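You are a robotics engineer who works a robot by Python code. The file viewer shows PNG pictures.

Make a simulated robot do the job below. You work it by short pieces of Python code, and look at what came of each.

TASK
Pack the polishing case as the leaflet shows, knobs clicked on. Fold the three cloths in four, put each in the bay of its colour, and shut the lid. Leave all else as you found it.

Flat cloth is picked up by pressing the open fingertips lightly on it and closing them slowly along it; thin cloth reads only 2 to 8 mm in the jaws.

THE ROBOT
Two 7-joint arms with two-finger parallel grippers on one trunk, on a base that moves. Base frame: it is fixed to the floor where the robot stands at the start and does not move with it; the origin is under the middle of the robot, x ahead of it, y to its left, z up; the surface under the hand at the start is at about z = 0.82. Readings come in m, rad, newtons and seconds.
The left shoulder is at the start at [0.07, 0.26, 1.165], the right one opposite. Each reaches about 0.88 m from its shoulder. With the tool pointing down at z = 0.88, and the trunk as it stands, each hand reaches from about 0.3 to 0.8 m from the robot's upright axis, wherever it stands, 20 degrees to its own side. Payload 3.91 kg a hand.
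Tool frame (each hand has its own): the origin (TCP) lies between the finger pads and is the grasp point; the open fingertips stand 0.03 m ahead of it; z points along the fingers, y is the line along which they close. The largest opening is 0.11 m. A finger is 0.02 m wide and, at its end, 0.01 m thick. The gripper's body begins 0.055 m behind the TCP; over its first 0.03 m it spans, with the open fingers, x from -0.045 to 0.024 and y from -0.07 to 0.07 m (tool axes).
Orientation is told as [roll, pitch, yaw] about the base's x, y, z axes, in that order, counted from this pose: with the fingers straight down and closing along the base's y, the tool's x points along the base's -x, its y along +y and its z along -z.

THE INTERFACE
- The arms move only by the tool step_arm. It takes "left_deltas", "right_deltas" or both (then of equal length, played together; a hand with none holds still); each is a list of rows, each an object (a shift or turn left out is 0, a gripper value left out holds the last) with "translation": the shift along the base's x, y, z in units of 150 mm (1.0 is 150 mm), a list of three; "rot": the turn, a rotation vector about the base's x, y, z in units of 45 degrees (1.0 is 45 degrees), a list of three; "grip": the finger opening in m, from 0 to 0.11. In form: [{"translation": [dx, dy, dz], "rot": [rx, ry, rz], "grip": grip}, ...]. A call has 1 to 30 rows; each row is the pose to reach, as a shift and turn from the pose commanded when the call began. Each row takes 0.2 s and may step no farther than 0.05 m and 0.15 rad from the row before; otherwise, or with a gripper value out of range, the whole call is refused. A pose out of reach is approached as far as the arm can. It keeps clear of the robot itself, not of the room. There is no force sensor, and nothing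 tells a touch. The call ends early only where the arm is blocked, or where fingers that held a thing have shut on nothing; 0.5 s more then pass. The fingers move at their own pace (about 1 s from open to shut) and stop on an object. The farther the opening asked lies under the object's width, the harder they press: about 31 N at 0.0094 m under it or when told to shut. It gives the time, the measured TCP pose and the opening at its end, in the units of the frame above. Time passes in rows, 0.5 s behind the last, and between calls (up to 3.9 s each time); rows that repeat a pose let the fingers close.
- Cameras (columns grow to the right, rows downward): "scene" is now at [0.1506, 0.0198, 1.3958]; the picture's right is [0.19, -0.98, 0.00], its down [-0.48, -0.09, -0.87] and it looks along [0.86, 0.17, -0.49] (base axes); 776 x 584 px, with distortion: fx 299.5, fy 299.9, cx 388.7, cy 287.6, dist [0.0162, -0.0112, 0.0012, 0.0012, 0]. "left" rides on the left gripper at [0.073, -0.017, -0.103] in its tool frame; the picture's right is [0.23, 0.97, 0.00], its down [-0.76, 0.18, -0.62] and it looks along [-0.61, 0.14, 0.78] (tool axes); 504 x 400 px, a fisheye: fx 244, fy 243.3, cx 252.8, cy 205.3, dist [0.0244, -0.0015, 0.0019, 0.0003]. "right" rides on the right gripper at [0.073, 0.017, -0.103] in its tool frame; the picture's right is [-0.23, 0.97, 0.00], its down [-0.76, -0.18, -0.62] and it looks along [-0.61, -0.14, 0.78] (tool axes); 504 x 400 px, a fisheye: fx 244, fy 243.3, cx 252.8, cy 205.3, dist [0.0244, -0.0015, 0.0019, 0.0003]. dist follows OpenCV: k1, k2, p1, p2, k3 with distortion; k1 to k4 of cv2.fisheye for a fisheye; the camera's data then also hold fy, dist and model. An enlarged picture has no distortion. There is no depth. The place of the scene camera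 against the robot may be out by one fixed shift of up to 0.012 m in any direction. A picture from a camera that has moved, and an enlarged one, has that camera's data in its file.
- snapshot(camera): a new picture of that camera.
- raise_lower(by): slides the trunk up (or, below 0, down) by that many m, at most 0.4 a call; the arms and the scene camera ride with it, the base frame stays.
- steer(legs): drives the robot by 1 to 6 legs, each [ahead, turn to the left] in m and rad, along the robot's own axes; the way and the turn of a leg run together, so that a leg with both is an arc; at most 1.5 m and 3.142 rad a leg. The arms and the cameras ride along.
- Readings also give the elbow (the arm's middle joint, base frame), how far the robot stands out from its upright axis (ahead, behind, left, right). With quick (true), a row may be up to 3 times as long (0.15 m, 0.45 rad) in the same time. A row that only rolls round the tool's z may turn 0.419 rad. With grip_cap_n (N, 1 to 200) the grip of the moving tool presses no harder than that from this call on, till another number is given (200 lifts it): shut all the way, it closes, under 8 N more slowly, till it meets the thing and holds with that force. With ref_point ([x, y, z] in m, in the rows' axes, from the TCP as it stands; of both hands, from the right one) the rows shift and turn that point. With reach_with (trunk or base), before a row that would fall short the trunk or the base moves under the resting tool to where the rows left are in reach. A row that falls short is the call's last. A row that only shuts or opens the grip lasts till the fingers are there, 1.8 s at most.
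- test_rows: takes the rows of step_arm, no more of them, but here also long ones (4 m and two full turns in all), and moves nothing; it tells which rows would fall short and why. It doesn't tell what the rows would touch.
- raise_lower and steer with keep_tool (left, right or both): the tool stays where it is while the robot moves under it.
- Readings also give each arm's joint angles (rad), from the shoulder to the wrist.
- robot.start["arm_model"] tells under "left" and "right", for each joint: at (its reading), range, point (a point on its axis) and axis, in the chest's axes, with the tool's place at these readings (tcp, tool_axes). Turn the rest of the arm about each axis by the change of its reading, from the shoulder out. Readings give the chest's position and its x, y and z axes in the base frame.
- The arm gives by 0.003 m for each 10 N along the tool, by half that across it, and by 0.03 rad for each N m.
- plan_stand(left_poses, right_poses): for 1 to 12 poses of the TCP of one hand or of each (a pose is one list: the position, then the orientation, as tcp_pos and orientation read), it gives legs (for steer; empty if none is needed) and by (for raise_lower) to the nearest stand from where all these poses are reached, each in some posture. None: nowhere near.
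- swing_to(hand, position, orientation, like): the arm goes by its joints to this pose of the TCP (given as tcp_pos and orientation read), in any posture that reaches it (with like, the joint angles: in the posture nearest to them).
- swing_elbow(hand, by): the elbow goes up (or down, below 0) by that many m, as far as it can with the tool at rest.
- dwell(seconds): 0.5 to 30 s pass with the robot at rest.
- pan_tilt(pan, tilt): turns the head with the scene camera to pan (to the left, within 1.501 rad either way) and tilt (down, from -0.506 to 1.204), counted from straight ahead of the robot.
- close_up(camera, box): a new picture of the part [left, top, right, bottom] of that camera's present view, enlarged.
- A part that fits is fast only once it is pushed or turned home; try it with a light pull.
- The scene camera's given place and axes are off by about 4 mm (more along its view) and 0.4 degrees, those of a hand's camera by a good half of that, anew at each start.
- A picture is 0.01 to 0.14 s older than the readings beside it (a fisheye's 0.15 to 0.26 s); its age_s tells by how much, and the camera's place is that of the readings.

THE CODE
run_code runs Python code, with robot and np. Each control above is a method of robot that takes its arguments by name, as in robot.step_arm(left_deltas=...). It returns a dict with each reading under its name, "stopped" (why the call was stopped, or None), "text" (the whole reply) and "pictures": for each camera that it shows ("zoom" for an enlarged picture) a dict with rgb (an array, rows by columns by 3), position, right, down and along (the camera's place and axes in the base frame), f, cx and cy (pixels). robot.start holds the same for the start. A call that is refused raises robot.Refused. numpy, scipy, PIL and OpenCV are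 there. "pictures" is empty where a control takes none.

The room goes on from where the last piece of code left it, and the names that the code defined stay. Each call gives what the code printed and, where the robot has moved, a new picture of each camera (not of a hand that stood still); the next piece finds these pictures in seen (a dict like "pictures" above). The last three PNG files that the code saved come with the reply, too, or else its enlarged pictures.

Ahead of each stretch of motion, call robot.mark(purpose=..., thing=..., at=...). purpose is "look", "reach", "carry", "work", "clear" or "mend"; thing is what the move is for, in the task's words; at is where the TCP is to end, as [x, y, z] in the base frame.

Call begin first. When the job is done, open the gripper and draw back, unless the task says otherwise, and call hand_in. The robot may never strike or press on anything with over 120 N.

Request:
begin()

```text
The code runs in /workdir/runs/start0.
t: 0.0
left_tcp_pos: [0.5235, 0.3989, 1.1867]
left_orientation: [0.0, 0.0, 0.0]
left_opening: 0.11
left_joint angles: [2.543, 0.552, -2.461, 1.447, -1.459, 0.801, 2.138]
left_elbow: [0.277, 0.442, 1.426]
right_tcp_pos: [0.4511, -0.0744, 1.2117]
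right_orientation: [0.0, 0.0, 0.0]
right_opening: 0.11
right_joint angles: [2.443, 0.155, -1.81, 1.642, -1.433, 0.852, 3.011]
right_elbow: [0.319, -0.289, 1.451]
trunk travel left (down, up): [-0.675, 0.265]
robot x, y, heading: [-0.0008, -0.0014, 0.002]
stands out: [0.58, 0.28, 0.52, 0.35]
chest position: [0.0002, 0.0002, 1.1651]
chest axes: [[1.0, 0.0, -0.0002], [0.0, 1.0, -0.0001], [0.0002, 0.0001, 1.0]]
head pan, tilt: [0.194, 0.511]
at 0 s; pictures: scene, right, left
```

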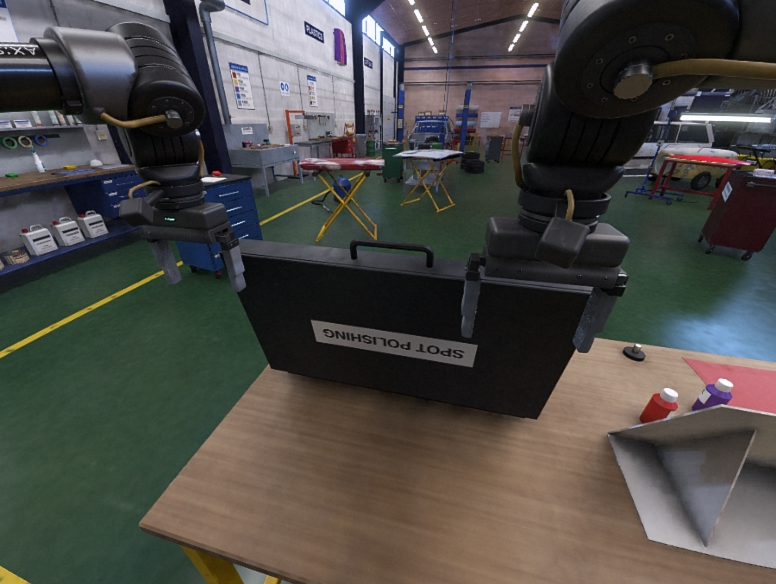

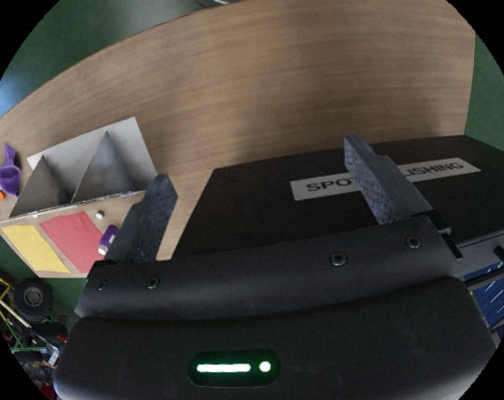

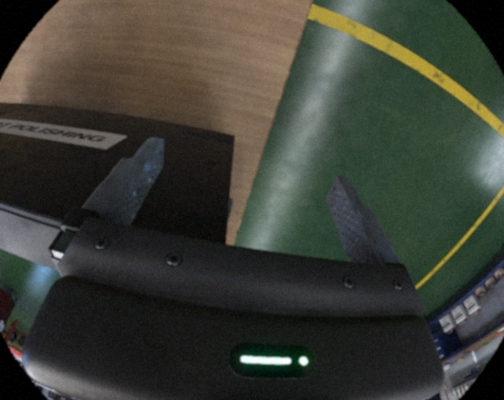

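```python
import json, os
print(os.getcwd())
s=robot.start
print({k:(v if k not in('pictures','text') else '') for k,v in s.items()})
from PIL import Image
def save(p,name,scale=1):
    im=Image.fromarray(p['rgb'])
    if scale!=1: im=im.resize((int(im.width*scale),int(im.height*scale)),Image.LANCZOS)
    im.save(name)
for k,p in s['pictures'].items():
    print(k,{a:b for a,b in p.items() if a!='rgb'})
robot.mark(purpose='look',thing='the table and the polishing case',at=s['right_tcp_pos'])
r=robot.pan_tilt(pan=-0.7,tilt=0.6)
print(r['text'])
```

```text
/workdir/runs/start0
{'stopped': None, 'text': '', 't': 0.0, 'left_tcp_pos': [0.5235, 0.3989, 1.1867], 'left_orientation': [0.0, 0.0, 0.0], 'left_opening': 0.11, 'left_joint angles': [2.543, 0.552, -2.461, 1.447, -1.459, 0.801, 2.138], 'left_elbow': [0.277, 0.442, 1.426], 'right_tcp_pos': [0.4511, -0.0744, 1.2117], 'right_orientation': [0.0, 0.0, 0.0], 'right_opening': 0.11, 'right_joint angles': [2.443, 0.155, -1.81, 1.642, -1.433, 0.852, 3.011], 'right_elbow': [0.319, -0.289, 1.451], 'trunk travel left (down, up)': [-0.675, 0.265], 'robot x, y, heading': [-0.0008, -0.0014, 0.002], 'stands out': [0.58, 0.28, 0.52, 0.35], 'chest position': [0.0002, 0.0002, 1.1651], 'chest axes': [[1.0, 0.0, -0.0002], [0.0, 1.0, -0.0001], [0.0002, 0.0001, 1.0]], 'head pan, tilt': [0.194, 0.511], 'pictures': '', 'arm_model': {'left': {'at': [2.54329, 0.55187, -2.46039, 1.44705, -1.45979, 0.80076, 2.13803], 'range': [[-1.15192, 2.96706], [-0.40143, 2.56563], [-2.56563, 2.56563], [0.03491, 2.51327], [-1.46608, 1.46608], [-2.00713, 2.00713], [-3.00197, 3.00197]], 'point': [[0.0698, 0.1876, 0.0001], [0.0698, 0.26, 0.0001], [0.1242, 0.3195, 0.08], [0.2769, 0.4417, 0.2613], [0.4929, 0.3514, 0.2658], [0.5229, 0.3984, 0.2119], [0.523, 0.3984, 0.1569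]], 'axis': [[0.0, -1.0, -0.0001], [-0.8264, -0.0001, 0.5631], [-0.4795, -0.5242, -0.7037], [0.291, 0.6616, -0.6911], [-0.3737, -0.5864, -0.7187], [-0.8431, 0.5378, -0.0004], [-0.0009, -0.0008, 1.0]], 'slides': [False, False, False, False, False, False, False], 'tcp': [0.5231, 0.3985, 0.0219], 'tool_axes': [[-1.0, 0.0006, -0.0009], [0.0006, 1.0, 0.0008], [0.0009, 0.0008, -1.0]]}, 'right': {'at': [2.44398, 0.15533, -1.81026, 1.64166, -1.43274, 0.85172, 3.00982], 'range': [[-1.15192, 2.96706], [-0.40143, 2.56563], [-2.56563, 2.56563], [0.03491, 2.51327], [-1.46608, 1.46608], [-2.00713, 2.00713], [-3.00197, 3.00197]], 'point': [[0.0698, -0.1879, 0.0001], [0.0698, -0.2603, 0.0001], [0.1418, -0.2779, 0.086], [0.3185, -0.2891, 0.2854], [0.3928, -0.0671, 0.2878], [0.4506, -0.0747, 0.2367], [0.4506, -0.0747, 0.1817]], 'axis': [[0.0, -1.0, -0.0001], [0.7665, 0.0001, -0.6422], [0.6345, -0.1548, 0.7573], [-0.7211, 0.2342, 0.6521], [0.6526, -0.0864, 0.7527], [0.1312, 0.9914, 0.0001], [0.0005, 0.0001, -1.0]], 'slides': [False, False, False, False, False, False, False], 'tcp': [0.4507, -0.0747, 0.0467], 'tool_axes': [[-1.0, -0.0002, -0.0005], [-0.0002, 1.0, 0.0001], [0.0005, 0.0001, -1.0]]}}}
scene {'position': array([0.1506, 0.0198, 1.3958]), 'right': array([ 1.918e-01, -9.814e-01,  1.000e-04]), 'down': array([-0.48  , -0.0939, -0.8722]), 'along': array([ 0.856 ,  0.1673, -0.4891]), 'f': 299.5, 'cx': 388.7, 'cy': 287.6, 'fy': 299.9, 'dist': array([ 0.0162, -0.0112,  0.0012,  0.0012,  0.    ]), 'model': 'radial', 'age_s': 0.026}
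right {'position': array([ 0.3785, -0.0579,  1.3137]), 'right': array([ 2.278e-01,  9.737e-01, -1.000e-04]), 'down': array([ 0.7612, -0.178 ,  0.6236]), 'along': array([ 0.6071, -0.1422, -0.7817]), 'f': 244.0, 'cx': 252.8, 'cy': 205.3, 'fy': 243.3, 'dist': array([ 0.0244, -0.0015,  0.0019,  0.0003]), 'model': 'fisheye', 'age_s': 0.19}
left {'position': array([0.4509, 0.3808, 1.2895]), 'right': array([-2.259e-01,  9.742e-01,  3.000e-04]), 'down': array([0.7614, 0.1764, 0.6238]), 'along': array([ 0.6076,  0.1412, -0.7816]), 'f': 244.0, 'cx': 252.8, 'cy': 205.3, 'fy': 243.3, 'dist': array([ 0.0244, -0.0015,  0.0019,  0.0003]), 'model': 'fisheye', 'age_s': 0.187}
t: 1.6
left_tcp_pos: [0.5235, 0.3989, 1.1866]
left_orientation: [0.0, 0.0, 0.0]
left_opening: 0.11
left_joint angles: [2.543, 0.552, -2.461, 1.447, -1.459, 0.801, 2.138]
left_elbow: [0.277, 0.442, 1.426]
right_tcp_pos: [0.4511, -0.0744, 1.2116]
right_orientation: [0.0, 0.0, 0.0]
right_opening: 0.11
right_joint angles: [2.443, 0.155, -1.81, 1.642, -1.433, 0.852, 3.009]
right_elbow: [0.319, -0.289, 1.451]
trunk travel left (down, up): [-0.675, 0.265]
robot x, y, heading: [-0.0008, -0.0014, 0.002]
stands out: [0.58, 0.28, 0.52, 0.35]
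chest position: [0.0002, 0.0002, 1.1651]
chest axes: [[1.0, 0.0, -0.0002], [0.0, 1.0, -0.0001], [0.0002, 0.0001, 1.0]]
head pan, tilt: [-0.702, 0.6]
at 2 s; pictures: scene
```

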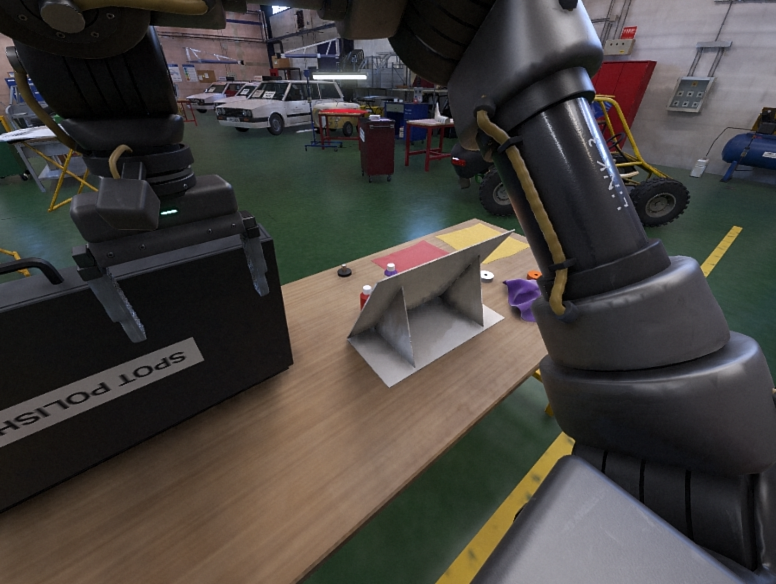

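```python
import cv2
from scipy.spatial.transform import Rotation as Rot
np.set_printoptions(precision=4,suppress=True,linewidth=160)
def Kof(p): return np.array([[p['f'],0,p['cx']],[0,p.get('fy',p['f']),p['cy']],[0,0,1.]])
def Rof(p): return np.array([p['right'],p['down'],p['along']],float).T
def ray(p,uv):
    uv=np.array(uv,float).reshape(-1,1,2)
    m=p.get('model'); d=p.get('dist')
    if m=='fisheye': n=cv2.fisheye.undistortPoints(uv,Kof(p),np.array(d,float))
    elif d is not None and len(d): n=cv2.undistortPoints(uv,Kof(p),np.array(d,float))
    else: n=cv2.undistortPoints(uv,Kof(p),None)
    n=n.reshape(-1,2); v=np.c_[n,np.ones(len(n))]@Rof(p).T
    return v/np.linalg.norm(v,axis=1,keepdims=True)
def onz(p,uv,z):
    v=ray(p,uv); o=np.array(p['position']); t=(z-o[2])/v[:,2]
    return (o+v*t[:,None]).squeeze()
def proj(p,P):
    P=np.array(P,float).reshape(-1,3); c=(P-np.array(p['position']))@Rof(p)
    m=p.get('model'); d=p.get('dist')
    if m=='fisheye': uv,_=cv2.fisheye.projectPoints(c.reshape(-1,1,3),np.zeros(3),np.zeros(3),Kof(p),np.array(d,float))
    else: uv,_=cv2.projectPoints(c,np.zeros(3),np.zeros(3),Kof(p),np.array(d,float) if d is not None and len(d) else None)
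    return uv.reshape(-1,2).squeeze()
def tri(obs):
    A=np.zeros((3,3));b=np.zeros(3);L=[]
    for p,uv in obs:
        v=ray(p,uv)[0];o=np.array(p['position']);M=np.eye(3)-np.outer(v,v);A+=M;b+=M@o;L.append((M,o))
    X=np.linalg.solve(A,b)
    return X,[float(np.linalg.norm(M@(X-o))) for M,o in L]
S0=robot.start['pictures']; S1=seen['scene']
print(onz(S0['scene'],[[140,525],[268,366],[300,583],[600,338],[775,362],[538,418],[272,368]],0.82))
print(onz(S1,[[475,219],[300,583],[545,357],[285,284],[348,340],[389,386],[503,318]],0.82))
print(onz(S0['left'],[[310,5],[235,245]],0.82))
print(tri([(S0['scene'],[241,240]),(S0['left'],[235,245])]))
z=robot.close_up(camera='scene',box=[320,190,580,390])
print(z.keys(), {a:b for a,b in z['pictures']['zoom'].items() if a!='rgb'}, z['pictures']['zoom']['rgb'].shape)
```

```text
[[ 0.3063  0.4641  0.82  ]
 [ 0.6762  0.4519  0.82  ]
 [ 0.2923  0.1767  0.82  ]
 [ 0.9775 -0.4661  0.82  ]
 [ 0.9564 -0.8978  0.82  ]
 [ 0.6457 -0.2188  0.82  ]
 [ 0.6715  0.4375  0.82  ]]
[[ 0.9471 -1.3245  0.82  ]
 [ 0.2914 -0.0437  0.82  ]
 [ 0.2746 -0.6995  0.82  ]
 [ 1.0049 -0.3426  0.82  ]
 [ 0.6409 -0.3562  0.82  ]
 [ 0.4585 -0.3453  0.82  ]
 [ 0.4257 -0.7525  0.82  ]]
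[[0.3601 0.4616 0.82  ]
 [0.9694 0.4489 0.82  ]]
(array([0.5855, 0.3865, 1.1941]), [0.022091070789877775, 0.022091070789877716])
dict_keys(['stopped', 'text', '2.93 times; it has an f, cx and cy of its own', 'pictures']) {'position': array([ 0.1262, -0.0639,  1.3869]), 'right': array([-0.645 , -0.7642,  0.0002]), 'down': array([-0.4314,  0.3639, -0.8256]), 'along': array([ 0.6308, -0.5326, -0.5643]), 'f': 876.5, 'cx': 210.4, 'cy': 285.1, 'age_s': 0.033} (584, 776, 3)
at 2 s; pictures: 004_zoom.png
```

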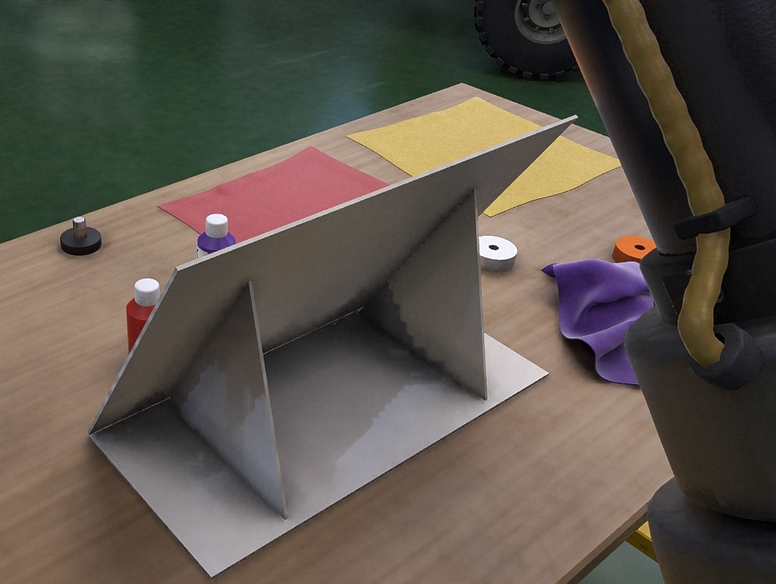

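```python
print(onz(S0['scene'],[[218,277],[190,268],[316,240],[377,240],[10,295],[140,238],[745,260]],0.0))
robot.mark(purpose='look',thing='the way round the table',at=[0.4511,-0.0744,1.2117])
r=robot.pan_tilt(pan=1.1,tilt=0.6)
```

```text
[[ 2.4786  2.2409  0.    ]
 [ 2.6087  2.6796  0.    ]
 [ 3.6761  1.6935  0.    ]
 [ 3.8317  0.8979 -0.    ]
 [ 1.797   3.9009  0.    ]
 [ 3.2956  4.0523  0.    ]
 [ 4.0143 -3.3579  0.    ]]
at 4 s; pictures: scene
```

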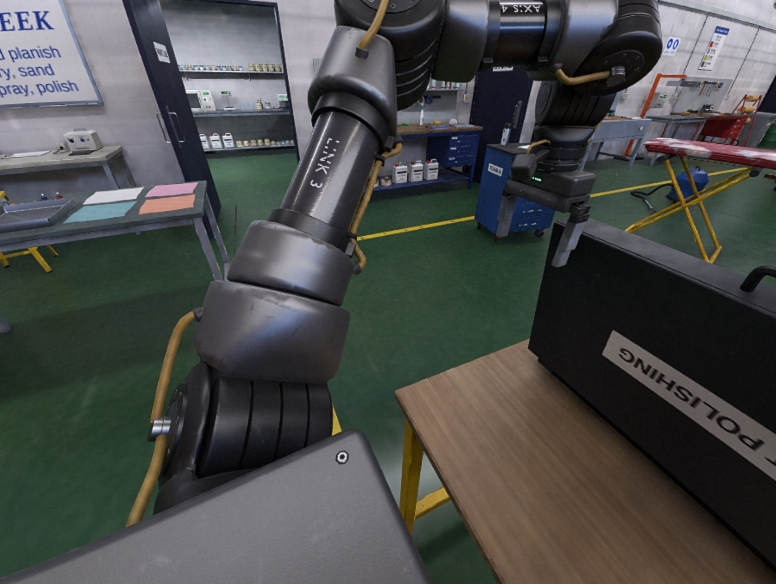

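```python
S2=seen['scene']
print(onz(S2,[[222,281],[5,330],[497,240],[545,238]],0.0))
print(onz(S2,[[205,182],[203,210],[0,237]],0.8))
print(onz(S2,[[395,391],[528,341],[490,575]],0.82))
print(tri([(S0['scene'],[241,240]),(S2,[584,216])]))
z=robot.close_up(camera='scene',box=[0,120,260,315])
```

```text
[[-0.1985  2.6262  0.    ]
 [-1.5654  2.6392  0.    ]
 [ 2.4486  2.1757  0.    ]
 [ 2.9414  1.9797  0.    ]]
[[-0.0801  2.6377  0.8   ]
 [-0.0914  2.0059  0.8   ]
 [-0.9509  2.0602  0.8   ]]
[[0.2989 0.4587 0.82  ]
 [0.6866 0.4378 0.82  ]
 [0.2758 0.1336 0.82  ]]
(array([0.5696, 0.3526, 1.2174]), [0.0029004277936216325, 0.002900427793621812])
at 4 s; pictures: 007_zoom.png
```

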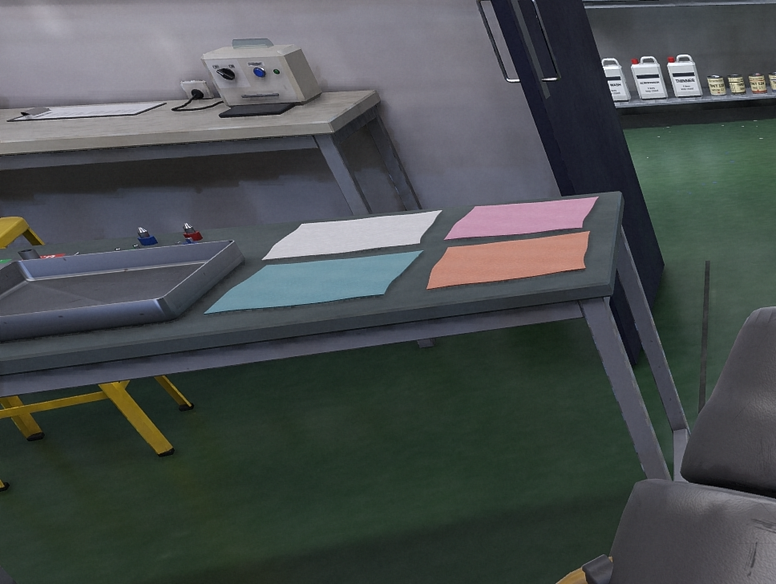

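```python
robot.mark(purpose='reach',thing='the polishing case (work side of the table)',at=[1.32,-0.46,1.21])
r=robot.steer(legs=[[-0.2,1.571],[0.75,0],[0.785,-1.571],[1.0,0],[1.194,-1.571],[0.796,-1.047]])
print(r['text'])
```

```text
t: 30.4
left_tcp_pos: [1.5643, -0.8603, 1.1869]
left_orientation: [0.0, 0.0, -2.55]
left_opening: 0.11
left_joint angles: [2.541, 0.553, -2.456, 1.445, -1.466, 0.798, 2.135]
left_elbow: [1.792, -0.759, 1.426]
right_tcp_pos: [1.36, -0.4272, 1.2117]
right_orientation: [0.0, 0.0, -2.55]
right_opening: 0.11
right_joint angles: [2.442, 0.155, -1.806, 1.641, -1.436, 0.85, 3.009]
right_elbow: [1.349, -0.176, 1.45]
trunk travel left (down, up): [-0.675, 0.265]
robot x, y, heading: [1.7781, -0.2383, -2.548]
stands out: [0.58, 0.28, 0.53, 0.35]
chest position: [1.7758, -0.2373, 1.1651]
chest axes: [[-0.8297, -0.5582, 0.0002], [0.5582, -0.8297, -0.0002], [0.0003, -0.0001, 1.0]]
head pan, tilt: [1.101, 0.6]
cut short: leg 1, 3, 5, 6
at 30 s; pictures: scene, right, left
```

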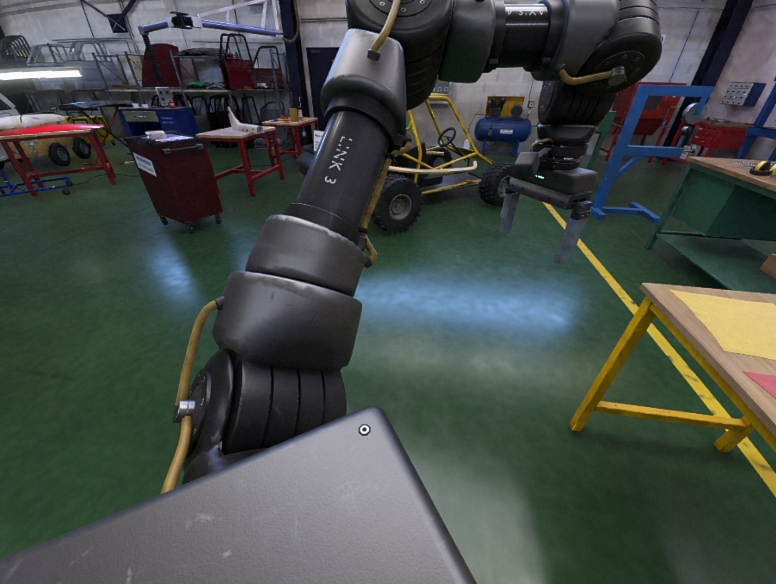

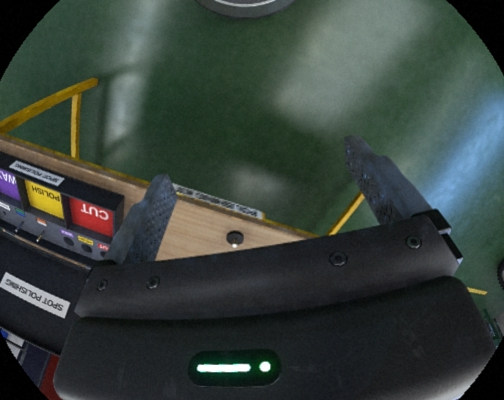

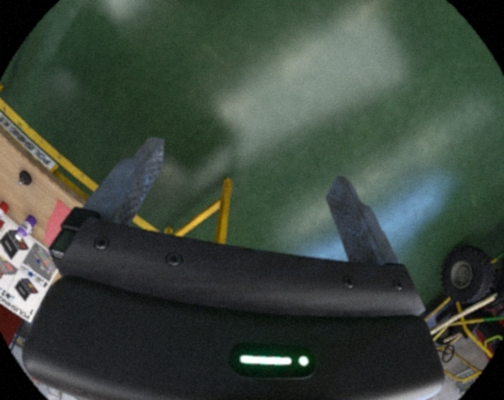

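```python
print(r['stopped'])
robot.mark(purpose='look',thing='the polishing case and leaflet',at=[1.36,-0.427,1.21])
r=robot.pan_tilt(pan=-0.35,tilt=0.55)
```

```text
None
at 32 s; pictures: scene
```

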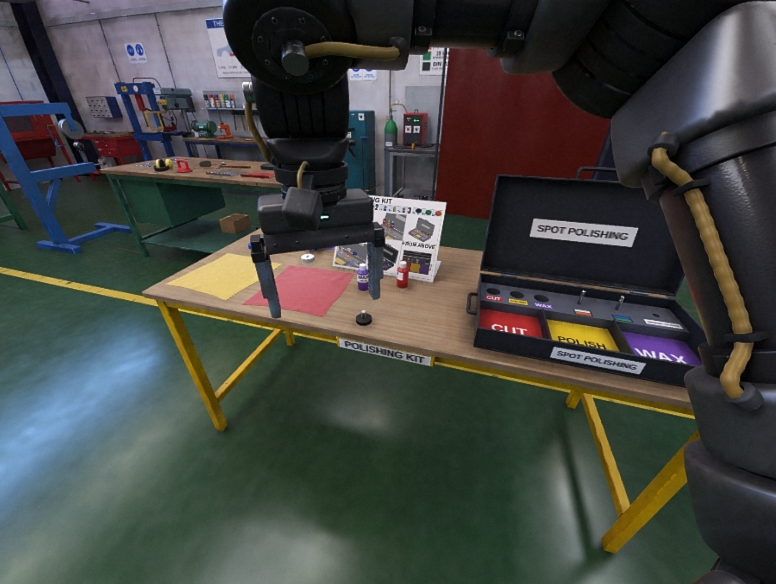

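```python
S3=seen['scene']
Z={}
Z['case3']=robot.close_up(camera='scene',box=[460,230,720,425])['pictures']['zoom']
Z['leaf3']=robot.close_up(camera='scene',box=[320,185,460,290])['pictures']['zoom']
Z['items3']=robot.close_up(camera='scene',box=[150,200,420,400])['pictures']['zoom']
print(onz(S3,[[143,292],[690,408],[364,321],[402,288],[362,290],[308,259],[474,347],[686,386]],0.82))
```

```text
[[ 0.9648 -1.359   0.82  ]
 [ 1.0596  0.2515  0.82  ]
 [ 0.9375 -0.5408  0.82  ]
 [ 0.7178 -0.4661  0.82  ]
 [ 0.766  -0.6038  0.82  ]
 [ 0.5797 -0.9111  0.82  ]
 [ 0.9751 -0.2102  0.82  ]
 [ 0.9905  0.2776  0.82  ]]
at 32 s; pictures: 012_zoom.png, 013_zoom.png, 014_zoom.png
```

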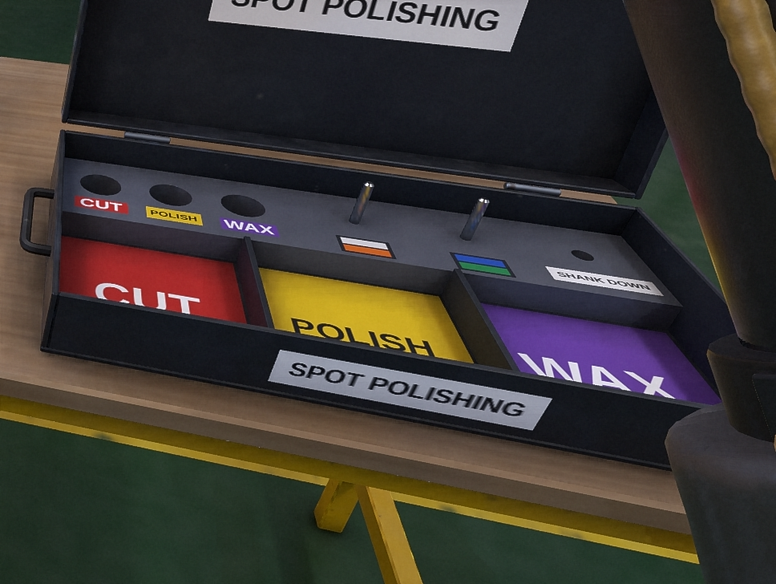

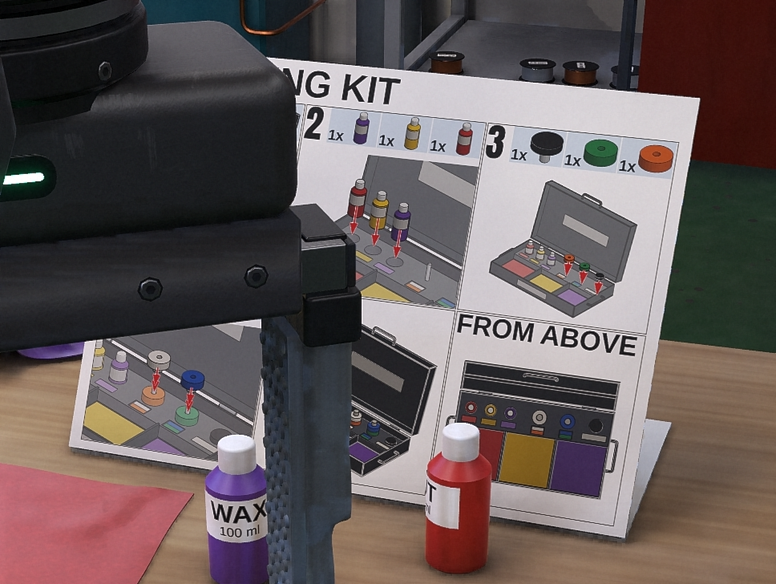

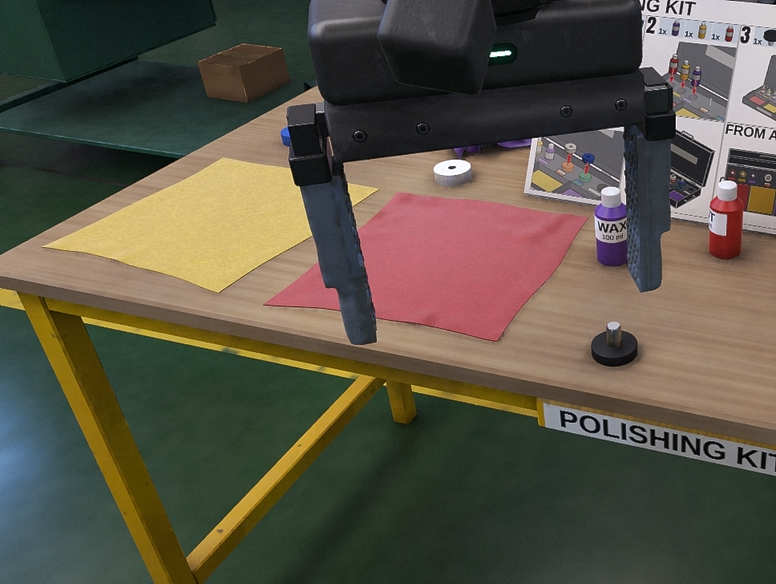

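```python
R0=np.diag([-1.,1.,-1.])
def Rtool(o): return Rot.from_euler('xyz',o).as_matrix()@R0
def eul(R): return Rot.from_matrix(R@R0.T).as_euler('xyz')
ST={}
def upd(r):
    for k,v in r.items():
        if k not in('pictures',): ST[k]=v
    return r
upd(r)
def pose(h): return np.array(ST[h+'_tcp_pos'],float),Rtool(ST[h+'_orientation'])
def show():
    for h in('left','right'):
        print(h,ST[h+'_tcp_pos'],ST[h+'_orientation'],ST[h+'_opening'],ST[h+'_joint angles'],ST[h+'_elbow'])
    print('base',ST['robot x, y, heading'],'chest',ST['chest position'],'t',ST['t'],'stopped',ST.get('stopped'))
CMD={h:pose(h) for h in('left','right')}
def sync():
    for h in('left','right'): CMD[h]=pose(h)
def mkrow(p,R,p0,R_0,g=None):
    d={'translation':[float(x) for x in (p-p0)/0.15],'rot':[float(x) for x in Rot.from_matrix(R@R_0.T).as_rotvec()/(np.pi/4)]}
    if g is not None: d['grip']=float(g)
    return d
def seg(p0,R_0,p1,R1,step=0.04,rstep=0.12,n=None):
    rv=Rot.from_matrix(R1@R_0.T).as_rotvec()
    if n is None: n=max(1,int(np.ceil(max(np.linalg.norm(p1-p0)/step,np.linalg.norm(rv)/rstep)-1e-6)))
    return [(p0+(p1-p0)*i/n,Rot.from_rotvec(rv*i/n).as_matrix()@R_0) for i in range(1,n+1)]
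def rob2w(a,l,z):
    x,y,t=ST['robot x, y, heading']; return np.array([x+a*np.cos(t)-l*np.sin(t),y+a*np.sin(t)+l*np.cos(t),z])
p0,R_0=pose('right')
p1=rob2w(0.40,-0.36,1.06)
rows=[mkrow(p,R,p0,R_0) for p,R in seg(p0,R_0,p1,R_0)]
t=robot.test_rows(right_deltas=rows); print(t['text'])
```

```text
right hand would fall short: row 1, 2, 3, 4, 5, 6, 7, 8 (row 1: joint 5, 7 at its end (1 is at the shoulder); short by 0.021 m and 0.0 rad; another posture of the arm reaches the last pose; with reach_with the robot looks for a place from which the rows are in reach)
at 32 s; pictures: scene
```

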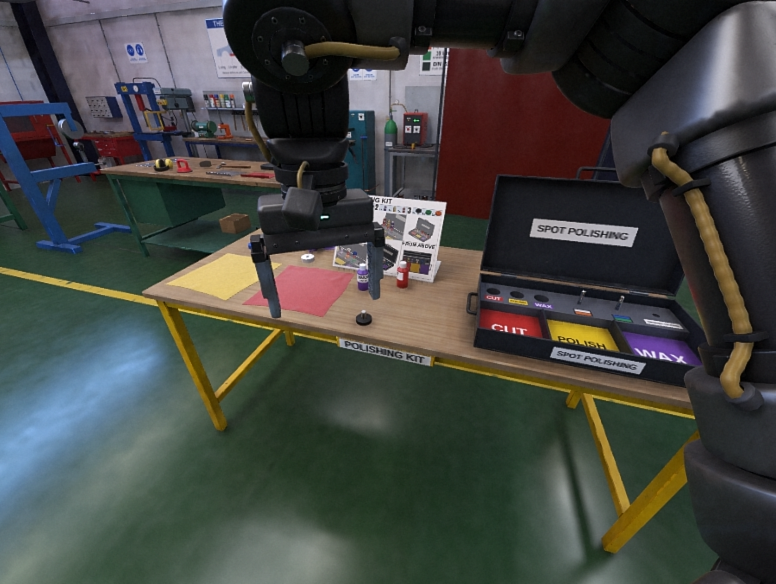

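```python
from scipy.optimize import least_squares
AM={h:{k:np.array(v) for k,v in robot.start['arm_model'][h].items()} for h in('left','right')}
def rodr(a,t):
    K=np.array([[0,-a[2],a[1]],[a[2],0,-a[0]],[-a[1],a[0],0]]); return np.eye(3)+np.sin(t)*K+(1-np.cos(t))*K@K
for h in AM: AM[h]['axis']=AM[h]['axis']/np.linalg.norm(AM[h]['axis'],axis=1,keepdims=True)
def fk(h,q,full=False):
    m=AM[h];R=np.eye(3);t=np.zeros(3);pts=[];axs=[]
    for i in range(7):
        pts.append(R@m['point'][i]+t);axs.append(R@m['axis'][i])
        Ri=rodr(m['axis'][i],q[i]-m['at'][i]);ti=m['point'][i]-Ri@m['point'][i]
        t=R@ti+t;R=R@Ri
    p=R@m['tcp']+t;Rt=R@m['tool_axes'].T
    return (p,Rt,np.array(pts),np.array(axs)) if full else (p,Rt)
def chest(): return np.array(ST['chest position']),np.array(ST['chest axes']).T
def Rz(a): return Rot.from_euler('z',a).as_matrix()
def w2c(p,R,ch=None):
    c,C=ch or chest(); return C.T@(p-c),C.T@R
def ik(h,p,R,q0,it=60,center=0.0):
    m=AM[h];lo=m['range'][:,0]+0.03;hi=m['range'][:,1]-0.03;q=np.clip(np.array(q0,float),lo,hi);mid=(lo+hi)/2;hw=(hi-lo)/2
    for k in range(it):
        pp,RR,pts,axs=fk(h,q,True)
        e=np.r_[p-pp,0.3*Rot.from_matrix(R@RR.T).as_rotvec()]
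        if np.linalg.norm(e)<2e-4 and (center==0 or k>25): break
        J=np.r_[np.cross(axs,pp-pts).T,0.3*axs.T]
        free=np.ones(7,bool)
        for _ in range(3):
            Jf=J*free
            Jp=Jf.T@np.linalg.inv(Jf@Jf.T+1e-4*np.eye(6))
            dq=Jp@e
            if center and k<it-10:
                g=-center*((q-mid)/hw)**5/hw*free; dq=dq+(np.eye(7)-Jp@Jf)@g
            bad=((q>=hi-1e-6)&(dq>0))|((q<=lo+1e-6)&(dq<0))
            if not (bad&free).any(): break
            free&=~bad
        dq*=min(1,0.4/(np.abs(dq).max()+1e-9)); q=np.clip(q+dq,lo,hi)
    pp,RR=fk(h,q)
    return q,np.linalg.norm(p-pp),np.linalg.norm(Rot.from_matrix(R@RR.T).as_rotvec())
def margin(h,q):
    m=AM[h]['range']; return float(np.min(np.minimum(q-m[:,0],m[:,1]-q)))
def allik(h,p,R,n=40,seed=0):
    rng=np.random.default_rng(seed);m=AM[h]['range'];out=[]
    for i in range(n):
        q,e,er=ik(h,p,R,rng.uniform(m[:,0],m[:,1]),it=80,center=0.3)
        if e<1e-3 and er<5e-3 and not any(np.abs(q-o).max()<0.35 for o in out): out.append(q)
    return sorted(out,key=lambda q:-margin(h,q))
for h in('left','right'):
    print(fk(h,ST[h+'_joint angles'])[0],w2c(*pose(h))[0])
for h,s in(('left',1),('right',-1)):
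  for pp in([0.42,0.33*s,-0.1],[0.5,0.2*s,-0.3]):
    print(h,pp)
    for q in allik(h,np.array(pp),R0):
        print('  ',q.round(2),round(margin(h,q),2),fk(h,q,True)[2][3].round(2))
```

```text
[0.523  0.3988 0.0218] [0.5233 0.3988 0.0217]
[ 0.4505 -0.0741  0.0468] [ 0.4509 -0.0747  0.0465]
left [0.42, 0.33, -0.1]
   [ 2.45  0.8  -2.22  2.2  -1.26  0.49  2.85] 0.15 [0.26 0.51 0.21]
   [-0.57  2.42  0.71  2.2  -1.08  0.51  2.86] 0.14 [0.25 0.49 0.24]
left [0.5, 0.2, -0.3]
   [ 1.78  0.45 -2.05  1.86 -1.15  0.07  2.95] 0.05 [0.42 0.4  0.06]
right [0.42, -0.33, -0.1]
   [ 2.45  0.8  -2.21  2.2  -1.26  0.49  2.85] 0.15 [ 0.26 -0.51  0.21]
   [-0.57  2.42  0.71  2.2  -1.08  0.51  2.86] 0.14 [ 0.25 -0.49  0.24]
right [0.5, -0.2, -0.3]
   [ 1.78  0.45 -2.05  1.86 -1.15  0.07  2.95] 0.05 [ 0.42 -0.4   0.06]
at 32 s; pictures: none, as the robot has not moved
```

```python
hd=ST['robot x, y, heading'][2]
R1=Rz(0.8)@R_0
rows=[mkrow(p,R,p0,R_0) for p,R in seg(p0,R_0,p1,R1)]
t=robot.test_rows(right_deltas=rows); print(t['text']); print({k:v for k,v in t.items() if k not in('text','pictures')})
if 'fall short' not in t['text'] or 'no row' in t['text']:
    robot.mark(purpose='look',thing='the leaflet (hand out of the view)',at=list(p1))
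    r=upd(robot.step_arm(right_deltas=rows)); show(); print(r['pictures'].keys())
```

```text
every row is in reach
{'stopped': None, 'every row is in reach': ''}
left [1.5643, -0.8608, 1.1865] [0.0, 0.0, -2.55] 0.11 [2.539, 0.555, -2.454, 1.447, -1.464, 0.798, 2.136] [1.792, -0.759, 1.426]
right [1.246, -0.1636, 1.0601] [0.002, 0.0, -1.745] 0.11 [2.473, 0.904, -2.206, 2.26, -1.332, 0.475, 2.005] [1.273, 0.078, 1.353]
base [1.7782, -0.2383, -2.548] chest [1.7758, -0.2378, 1.1656] t 34.9 stopped None
dict_keys([])
at 35 s; pictures: scene, right
```

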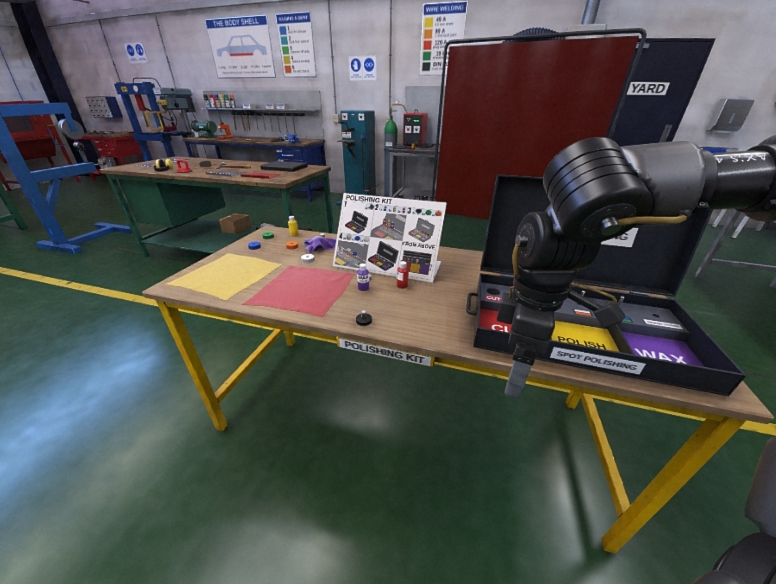

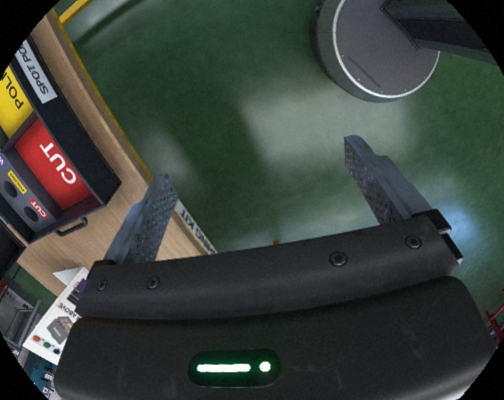

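```python
S4=seen['scene']
def zoom(box,cam='scene'): return robot.close_up(camera=cam,box=[int(b) for b in box])['pictures']['zoom']
Z['leaf4']=zoom([325,188,455,286])
Z['parts4']=zoom([230,200,360,298])
Z['cloth4']=zoom([150,205,390,385])
```

```text
at 35 s; pictures: 020_zoom.png, 021_zoom.png, 022_zoom.png
```

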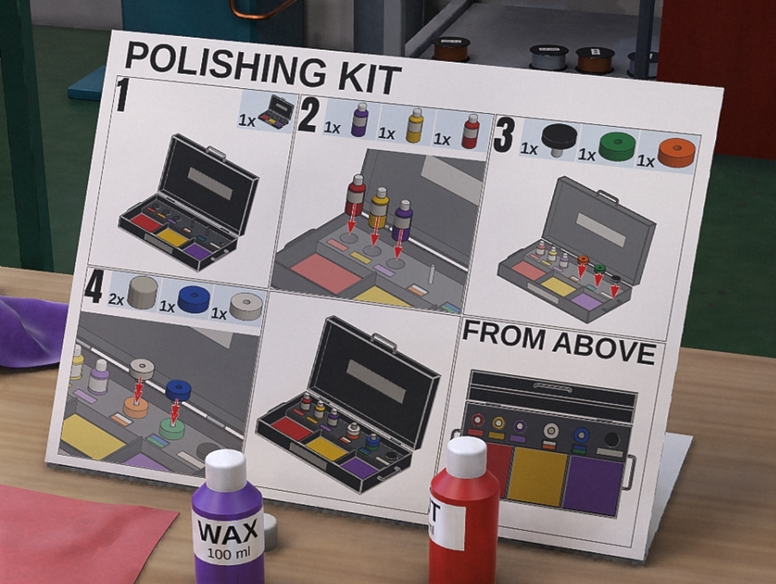

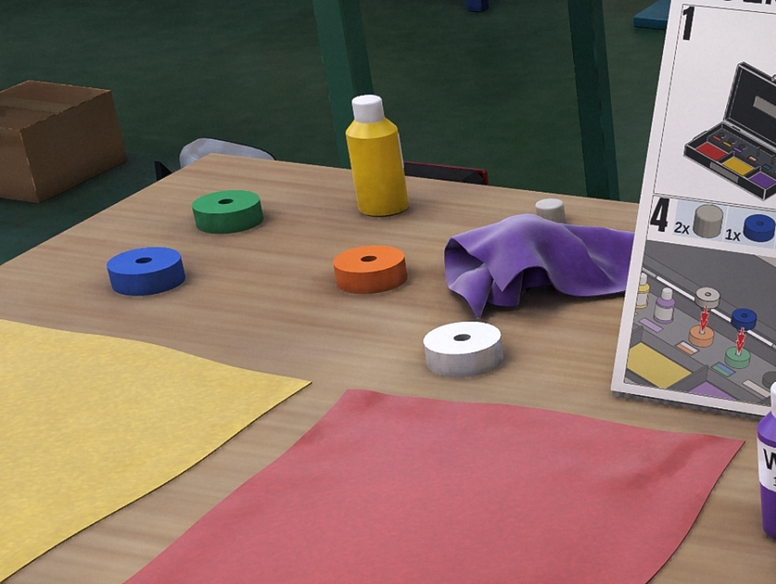

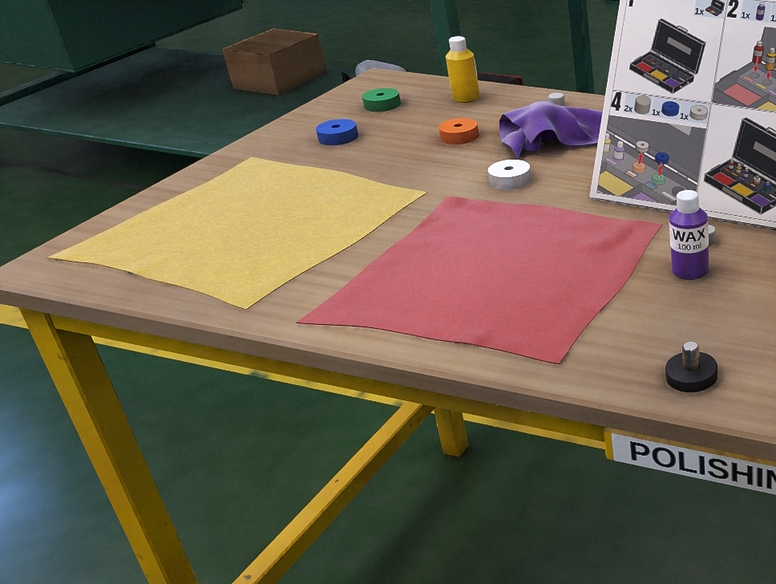

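```python
print(os.listdir('.'))
im=Image.open('004_zoom.png'); print(im.info)
ZB={'position':np.array([0.1262,-0.0639,1.3869]),'right':np.array([-0.645,-0.7642,0.0002]),'down':np.array([-0.4314,0.3639,-0.8256]),'along':np.array([0.6308,-0.5326,-0.5643]),'f':876.5,'cx':210.4,'cy':285.1}
c4=Z['cloth4'];p4=Z['parts4']
for n,a,b in[('red corner FR',[159,207],[560,363]),('red FL',[311,147],[297,323]),('yel FR',[346,136],[247,309]),('yel FL',[474,96],[49,258]),('yel BR',[491,216],[427,193]),('yel BL',[622,165],[252,157]),('shank top',[80,219],[690,345]),('white hole',[494,247],[509,168]),('orange hole',[638,246],[459,124]),('wax cap',[217,218],[686,195])]:
    print(n,*tri([(ZB,a),(c4,b)]))
RH=seen['right']
print('base rim',onz(RH,[[318,30],[330,70],[355,92],[385,101],[415,93],[437,70]],0.1), ST['robot x, y, heading'])
Z['base']=zoom([290,0,504,170],'right')
```

```text
['now.json', '.link', '.new', '.mark', '.shown', 'printed.txt', 'pics']
Traceback (most recent call last):
  File "code12", line 2, in <module>
    im=Image.open('004_zoom.png'); print(im.info)
FileNotFoundError: [Errno 2] No such file or directory: '004_zoom.png'
at 35 s; pictures: none, as the robot has not moved
```

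```python
ZB={'position':np.array([0.1262,-0.0639,1.3869]),'right':np.array([-0.645,-0.7642,0.0002]),'down':np.array([-0.4314,0.3639,-0.8256]),'along':np.array([0.6308,-0.5326,-0.5643]),'f':876.5,'cx':210.4,'cy':285.1}
c4=Z['cloth4'];p4=Z['parts4']
for n,a,b in[('red corner FR',[159,207],[560,363]),('red FL',[311,147],[297,323]),('yel FR',[346,136],[247,309]),('yel FL',[474,96],[49,258]),('yel BR',[491,216],[427,193]),('yel BL',[622,165],[252,157]),('shank top',[80,219],[690,345]),('white hole',[494,247],[509,168]),('orange hole',[638,246],[459,124]),('wax cap',[217,218],[686,195])]:
    print(n,*tri([(ZB,a),(c4,b)]))
RH=seen['right']
print('base rim',onz(RH,[[318,30],[330,70],[355,92],[385,101],[415,93],[437,70]],0.1), ST['robot x, y, heading'])
Z['base']=zoom([290,0,504,170],'right')
```

```text
red corner FR [ 0.9478 -0.6706  0.8181] [0.002574703361556281, 0.002574703361556453]
red FL [ 0.9511 -0.9619  0.817 ] [0.004662275929417985, 0.0046622759294181705]
yel FR [ 0.9422 -1.0291  0.818 ] [0.004389867313803099, 0.00438986731380308]
yel FL [ 0.9117 -1.314   0.82  ] [0.006432527119966978, 0.00643252711996674]
yel BR [ 0.6519 -0.9909  0.817 ] [0.0035910694734977637, 0.003591069473497864]
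yel BL [ 0.6216 -1.2744  0.8171] [0.009319171611415985, 0.009319171611416223]
shank top [ 0.9342 -0.5406  0.8535] [0.0019299430905497853, 0.0019299430905500127]
white hole [ 0.5898 -0.9034  0.8339] [0.003750428354181989, 0.0037504283541815284]
orange hole [ 0.4791 -1.0374  0.8358] [0.005146384691855086, 0.005146384691855097]
wax cap [ 0.7509 -0.6022  0.913 ] [0.001837796219261113, 0.0018377962192607383]
base rim [[ 1.54   -0.1468  0.1   ]
 [ 1.534  -0.3267  0.1   ]
 [ 1.6187 -0.4572  0.1   ]
 [ 1.7589 -0.5421  0.1   ]
 [ 1.9334 -0.5444  0.1   ]
 [ 2.0857 -0.4559  0.1   ]] [1.7782, -0.2383, -2.548]
at 35 s; pictures: 023_zoom.png
```

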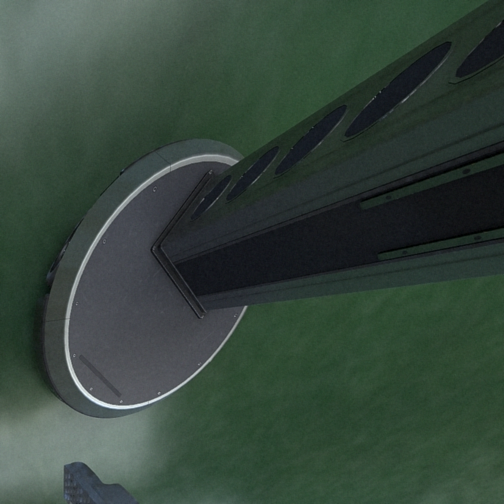

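```python
def w2r(P):
    x,y,t=ST['robot x, y, heading']; P=np.atleast_2d(P); return ((P-[x,y,0])@Rz(t)).squeeze()
for zz in(0.15,0.2,0.25,0.3,0.35):
    P=w2r(onz(Z['base'],[[66,335],[80,385],[115,408],[170,392],[225,338],[243,310],[85,265],[130,200],[180,162],[225,158]],zz))
    print(zz,np.hypot(P[:,0],P[:,1]).round(3), w2r(onz(Z['base'],[[155,248],[203,315],[212,172]],zz))[:,:2].round(3).tolist())
ZT=0.818
for n,uv,z in[('green',[226,201],ZT+.018),('blue',[146,257],ZT+.018),('orange',[369,258],ZT+.018),('white',[462,337],ZT+.018),('ybottle cap',[367,100],ZT+0.096),('knobA',[549,204],ZT+0.02)]:
    print(n,onz(p4,uv,z))
l4=Z['leaf4']
print('knobB',onz(l4,[263,520],ZT+0.02),'red cap',onz(l4,[466,443],ZT+0.096),'wax cap',onz(l4,[225,457],ZT+0.096))
print('leaflet foot',onz(l4,[[47,463],[644,560],[692,435]],ZT))
print('table',onz(S4,[[143,292],[775,418],[264,224],[480,251]],ZT))
print('red',onz(c4,[[297,323],[560,363],[661,224],[444,197]],ZT))
print('yellow',onz(c4,[[49,258],[247,309],[427,193],[252,157]],ZT))
c3=Z['case3']
print('case foot',onz(c3,[[41,351]],ZT),onz(S4,[[730,396]],ZT))
for n,a,b in[('case FL top',[57,293],None)]: pass
for zz in(0.86,0.87,0.88):
    print(zz,onz(c3,[[101,184],[171,195],[243,206],[356,220],[469,237],[582,255]],zz).round(3).tolist())
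```

```text
0.15 [0.203 0.219 0.261 0.293 0.31  0.315 0.205 0.229 0.259 0.28 ] [[-0.103, -0.072], [-0.104, 0.175], [-0.246, -0.071]]
0.2 [0.218 0.225 0.249 0.264 0.27  0.274 0.216 0.228 0.245 0.256] [[-0.082, -0.088], [-0.082, 0.146], [-0.217, -0.087]]
0.25 [0.234 0.233 0.24  0.236 0.231 0.233 0.229 0.229 0.235 0.234] [[-0.06, -0.104], [-0.06, 0.118], [-0.189, -0.103]]
0.3 [0.25  0.242 0.235 0.212 0.192 0.192 0.242 0.233 0.227 0.216] [[-0.038, -0.12], [-0.039, 0.089], [-0.16, -0.12]]
0.35 [0.265 0.253 0.233 0.191 0.154 0.151 0.256 0.239 0.224 0.201] [[-0.016, -0.137], [-0.017, 0.061], [-0.131, -0.136]]
green [ 0.3922 -1.2244  0.836 ]
blue [ 0.5141 -1.2168  0.836 ]
orange [ 0.4735 -1.0451  0.836 ]
white [ 0.5875 -0.9072  0.836 ]
ybottle cap [ 0.3338 -1.1108  0.914 ]
knobA [ 0.3374 -0.9538  0.838 ]
knobB [ 0.6851 -0.6016  0.838 ] red cap [ 0.6959 -0.4692  0.914 ] wax cap [ 0.7479 -0.6029  0.914 ]
leaflet foot [[ 0.6085 -0.7838  0.818 ]
 [ 0.6426 -0.362   0.818 ]
 [ 0.4554 -0.3493  0.818 ]]
table [[ 0.962  -1.3637  0.818 ]
 [ 1.0439  0.4231  0.818 ]
 [ 0.2245 -1.3613  0.818 ]
 [ 0.3085 -0.1855  0.818 ]]
red [[ 0.9474 -0.9679  0.818 ]
 [ 0.9454 -0.6737  0.818 ]
 [ 0.6542 -0.672   0.818 ]
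 [ 0.6531 -0.9679  0.818 ]]
yellow [[ 0.9014 -1.3308  0.818 ]
 [ 0.9374 -1.0363  0.818 ]
 [ 0.6482 -0.9953  0.818 ]
 [ 0.6078 -1.2916  0.818 ]]
case foot [ 0.9732 -0.2111  0.818 ] [0.9972 0.3643 0.818 ]
0.86 [[0.728, -0.153, 0.86], [0.733, -0.08, 0.86], [0.738, -0.008, 0.86], [0.738, 0.102, 0.86], [0.744, 0.205, 0.86], [0.752, 0.302, 0.86]]
0.87 [[0.745, -0.156, 0.87], [0.75, -0.084, 0.87], [0.755, -0.013, 0.87], [0.755, 0.095, 0.87], [0.761, 0.196, 0.87], [0.768, 0.291, 0.87]]
0.88 [[0.762, -0.159, 0.88], [0.767, -0.088, 0.88], [0.772, -0.018, 0.88], [0.772, 0.087, 0.88], [0.778, 0.187, 0.88], [0.785, 0.28, 0.88]]
at 35 s; pictures: none, as the robot has not moved
```

```python
QN={'left':np.array([1.78,0.45,-2.05,1.86,-1.15,0.07,2.0]),'right':np.array([1.78,0.45,-2.05,1.86,-1.15,0.07,2.0])}
def reach(h,p,R,q0=None):
    q0=QN[h].copy() if q0 is None else q0
    best=None
    for j7 in(2.0,0,-2.0):
        q=q0.copy();q[6]=j7
        q,e,er=ik(h,np.array(p),R,q,it=50,center=0.3)
        if e<1e-3 and er<5e-3: return q
    return None
import time;t0=time.time()
for dz in(-0.2,-0.31,-0.42):
    print('dz',dz,' cols y from 0.7 to -0.3')
    for x in np.arange(0.8,0.15,-0.05):
        s=''
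        for y in np.arange(0.7,-0.31,-0.1):
            q=reach('left',[x,y,dz],Rz(-1.0)@R0)
            s+='   . ' if q is None else ' %.2f'%margin('left',q)
        print('%.2f'%x,s)
print(time.time()-t0)
print('legs',onz(S4,[[221,430],[609,551],[290,345],[573,407]],0.0))
```

```text
dz -0.2  cols y from 0.7 to -0.3
0.80    .    .    .    .    .    .    .    .    .    .    . 
0.75    .    .    .    .    .    .    .    .    .    .    . 
0.70    .    .    .    .  0.04 0.05   .    .    .    .    . 
0.65    .    .  0.03 0.22 0.28 0.31 0.31 0.07   .    .    . 
0.60    .  0.03 0.21 0.25 0.30 0.33 0.34 0.22   .    .    . 
0.55    .  0.15 0.19 0.24 0.30 0.34 0.36 0.31   .    .    . 
0.50  0.07 0.11 0.16 0.23 0.29 0.35 0.38 0.36 0.09   .    . 
0.45  0.04 0.05 0.11 0.20 0.28 0.35 0.39 0.38 0.12   .    . 
0.40    .    .  0.03 0.16 0.17 0.19 0.31 0.37 0.13   .    . 
0.35  0.48   .    .  0.09   .    .  0.14 0.23 0.11   .    . 
0.30  0.49 0.46   .    .    .    .    .  0.03 0.07   .    . 
0.25  0.47 0.37   .    .    .    .    .    .    .    .    . 
0.20  0.43 0.29   .    .    .    .    .  0.03   .    .    . 
dz -0.31  cols y from 0.7 to -0.3
0.80    .    .    .    .    .    .    .    .    .    .    . 
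0.75    .    .    .    .    .    .    .    .    .    .    . 
0.70    .    .    .    .  0.14 0.11   .    .    .    .    . 
0.65    .    .  0.19 0.30 0.32 0.33 0.32 0.05   .    .    . 
0.60    .  0.16 0.28 0.31 0.33 0.35 0.34 0.22   .    .    . 
0.55    .  0.25 0.28 0.30 0.33 0.36 0.36 0.30   .    .    . 
0.50  0.24 0.23 0.25 0.29 0.33 0.36 0.37 0.34 0.07   .    . 
0.45  0.20 0.20 0.22 0.27 0.32 0.36 0.38 0.35 0.10   .    . 
0.40  0.15 0.14 0.17 0.24 0.26 0.27 0.38 0.34 0.10   .    . 
0.35  0.08 0.07 0.11 0.18 0.07 0.09 0.22 0.29 0.07   .    . 
0.30  0.08 0.07 0.05 0.03   .    .  0.07 0.10 0.03   .    . 
0.25  0.23 0.23 0.08   .    .    .    .    .    .    .    . 
0.20  0.39 0.37 0.04   .    .    .    .  0.03   .    .    . 
dz -0.42  cols y from 0.7 to -0.3
0.80    .    .    .    .    .    .    .    .    .    .    . 
0.75    .    .    .    .    .    .    .    .    .    .    . 
0.70    .    .    .    .    .    .    .    .    .    .    . 
0.65    .    .    .  0.39 0.37 0.36 0.26   .    .    .    . 
0.60    .    .  0.39 0.38 0.38 0.37 0.35 0.15   .    .    . 
0.55    .  0.40 0.39 0.39 0.38 0.38 0.36 0.28   .    .    . 
0.50  0.29 0.40 0.39 0.38 0.38 0.38 0.37 0.33 0.04   .    . 
0.45  0.42 0.40 0.39 0.37 0.37 0.37 0.37 0.33 0.09   .    . 
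0.40  0.43 0.41 0.39 0.36 0.36 0.36 0.36 0.32 0.09   .    . 
0.35  0.45 0.44 0.40 0.36 0.30 0.31 0.35 0.30 0.07   .    . 
0.30  0.50 0.48 0.43 0.26 0.15 0.17 0.29 0.23 0.03   .    . 
0.25  0.56 0.55 0.35 0.14 0.03 0.04 0.10 0.10   .    .    . 
0.20  0.60 0.55 0.27 0.05   .    .    .    .    .    .    . 
19.61132025718689
legs [[ 0.9481 -1.3246  0.    ]
 [ 1.0165  0.3855  0.    ]
 [ 0.3065 -1.3072  0.    ]
 [ 0.3769  0.4205  0.    ]]
at 35 s; pictures: none, as the robot has not moved
```

```python
def wrap(a): return (a+np.pi)%(2*np.pi)-np.pi
def sim_legs(s,legs,n=20):
    x,y,t=s;out=[]
    for d,a in legs:
        for i in range(n):
            dt=a/n;ds=d/n*(np.sinc(dt/2/np.pi))
            x+=ds*np.cos(t+dt/2);y+=ds*np.sin(t+dt/2);t+=dt;out.append((x,y,t))
    return np.array(out)
def solve_legs(goal,init,w=1e-3,s=None,fix=None):
    s=s or ST['robot x, y, heading'];init=np.array(init,float)
    def f(v):
        e=sim_legs(s,v.reshape(-1,2),1)[-1]
        return np.r_[e[0]-goal[0],e[1]-goal[1],wrap(e[2]-goal[2]),w*(v-init.ravel())]
    v=least_squares(f,init.ravel()).x.reshape(-1,2)
    return [[float(round(a,4)),float(round(b,4))] for a,b in v]
def drive(legs,**k):
    r=upd(robot.steer(legs=legs,**k)); sync(); show(); print([l for l in r['text'].split('\n') if 'short' in l or 'bump' in l]); return r
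def head(p,t):
    r=upd(robot.pan_tilt(pan=p,tilt=t)); return r['pictures'].get('scene')
legs=solve_legs((1.25,-0.955,np.radians(187)),[[0.4,0.6],[0.6,-1.0]])
print(legs); print(sim_legs(ST['robot x, y, heading'],legs,4).round(2))
robot.mark(purpose='reach',thing='yellow POLISH bottle and orange pad',at=[0.8,-0.65,1.06])
drive(legs)
S5=head(0.0,0.75)
```

```text
[[0.531, 0.8852], [0.4135, -1.3566]]
[[ 1.68 -0.32 -2.33]
 [ 1.6  -0.43 -2.11]
 [ 1.54 -0.55 -1.88]
 [ 1.52 -0.68 -1.66]
 [ 1.49 -0.78 -2.  ]
 [ 1.43 -0.86 -2.34]
 [ 1.35 -0.93 -2.68]
 [ 1.25 -0.95 -3.02]]
left [0.7805, -1.4168, 1.1865] [0.0, 0.0, -3.016] 0.11 [2.539, 0.555, -2.45, 1.447, -1.468, 0.794, 2.138] [1.0291, -1.43, 1.426]
right [0.8095, -0.6515, 1.0599] [0.002, 0.0, -2.213] 0.11 [2.47, 0.904, -2.203, 2.258, -1.335, 0.475, 2.005] [0.942, -0.448, 1.353]
base [1.2498, -0.9561, -3.018] chest [1.2497, -0.9559, 1.1656] t 41.9 stopped None
['cut short: leg 2']
at 43 s; pictures: scene, right, left
```

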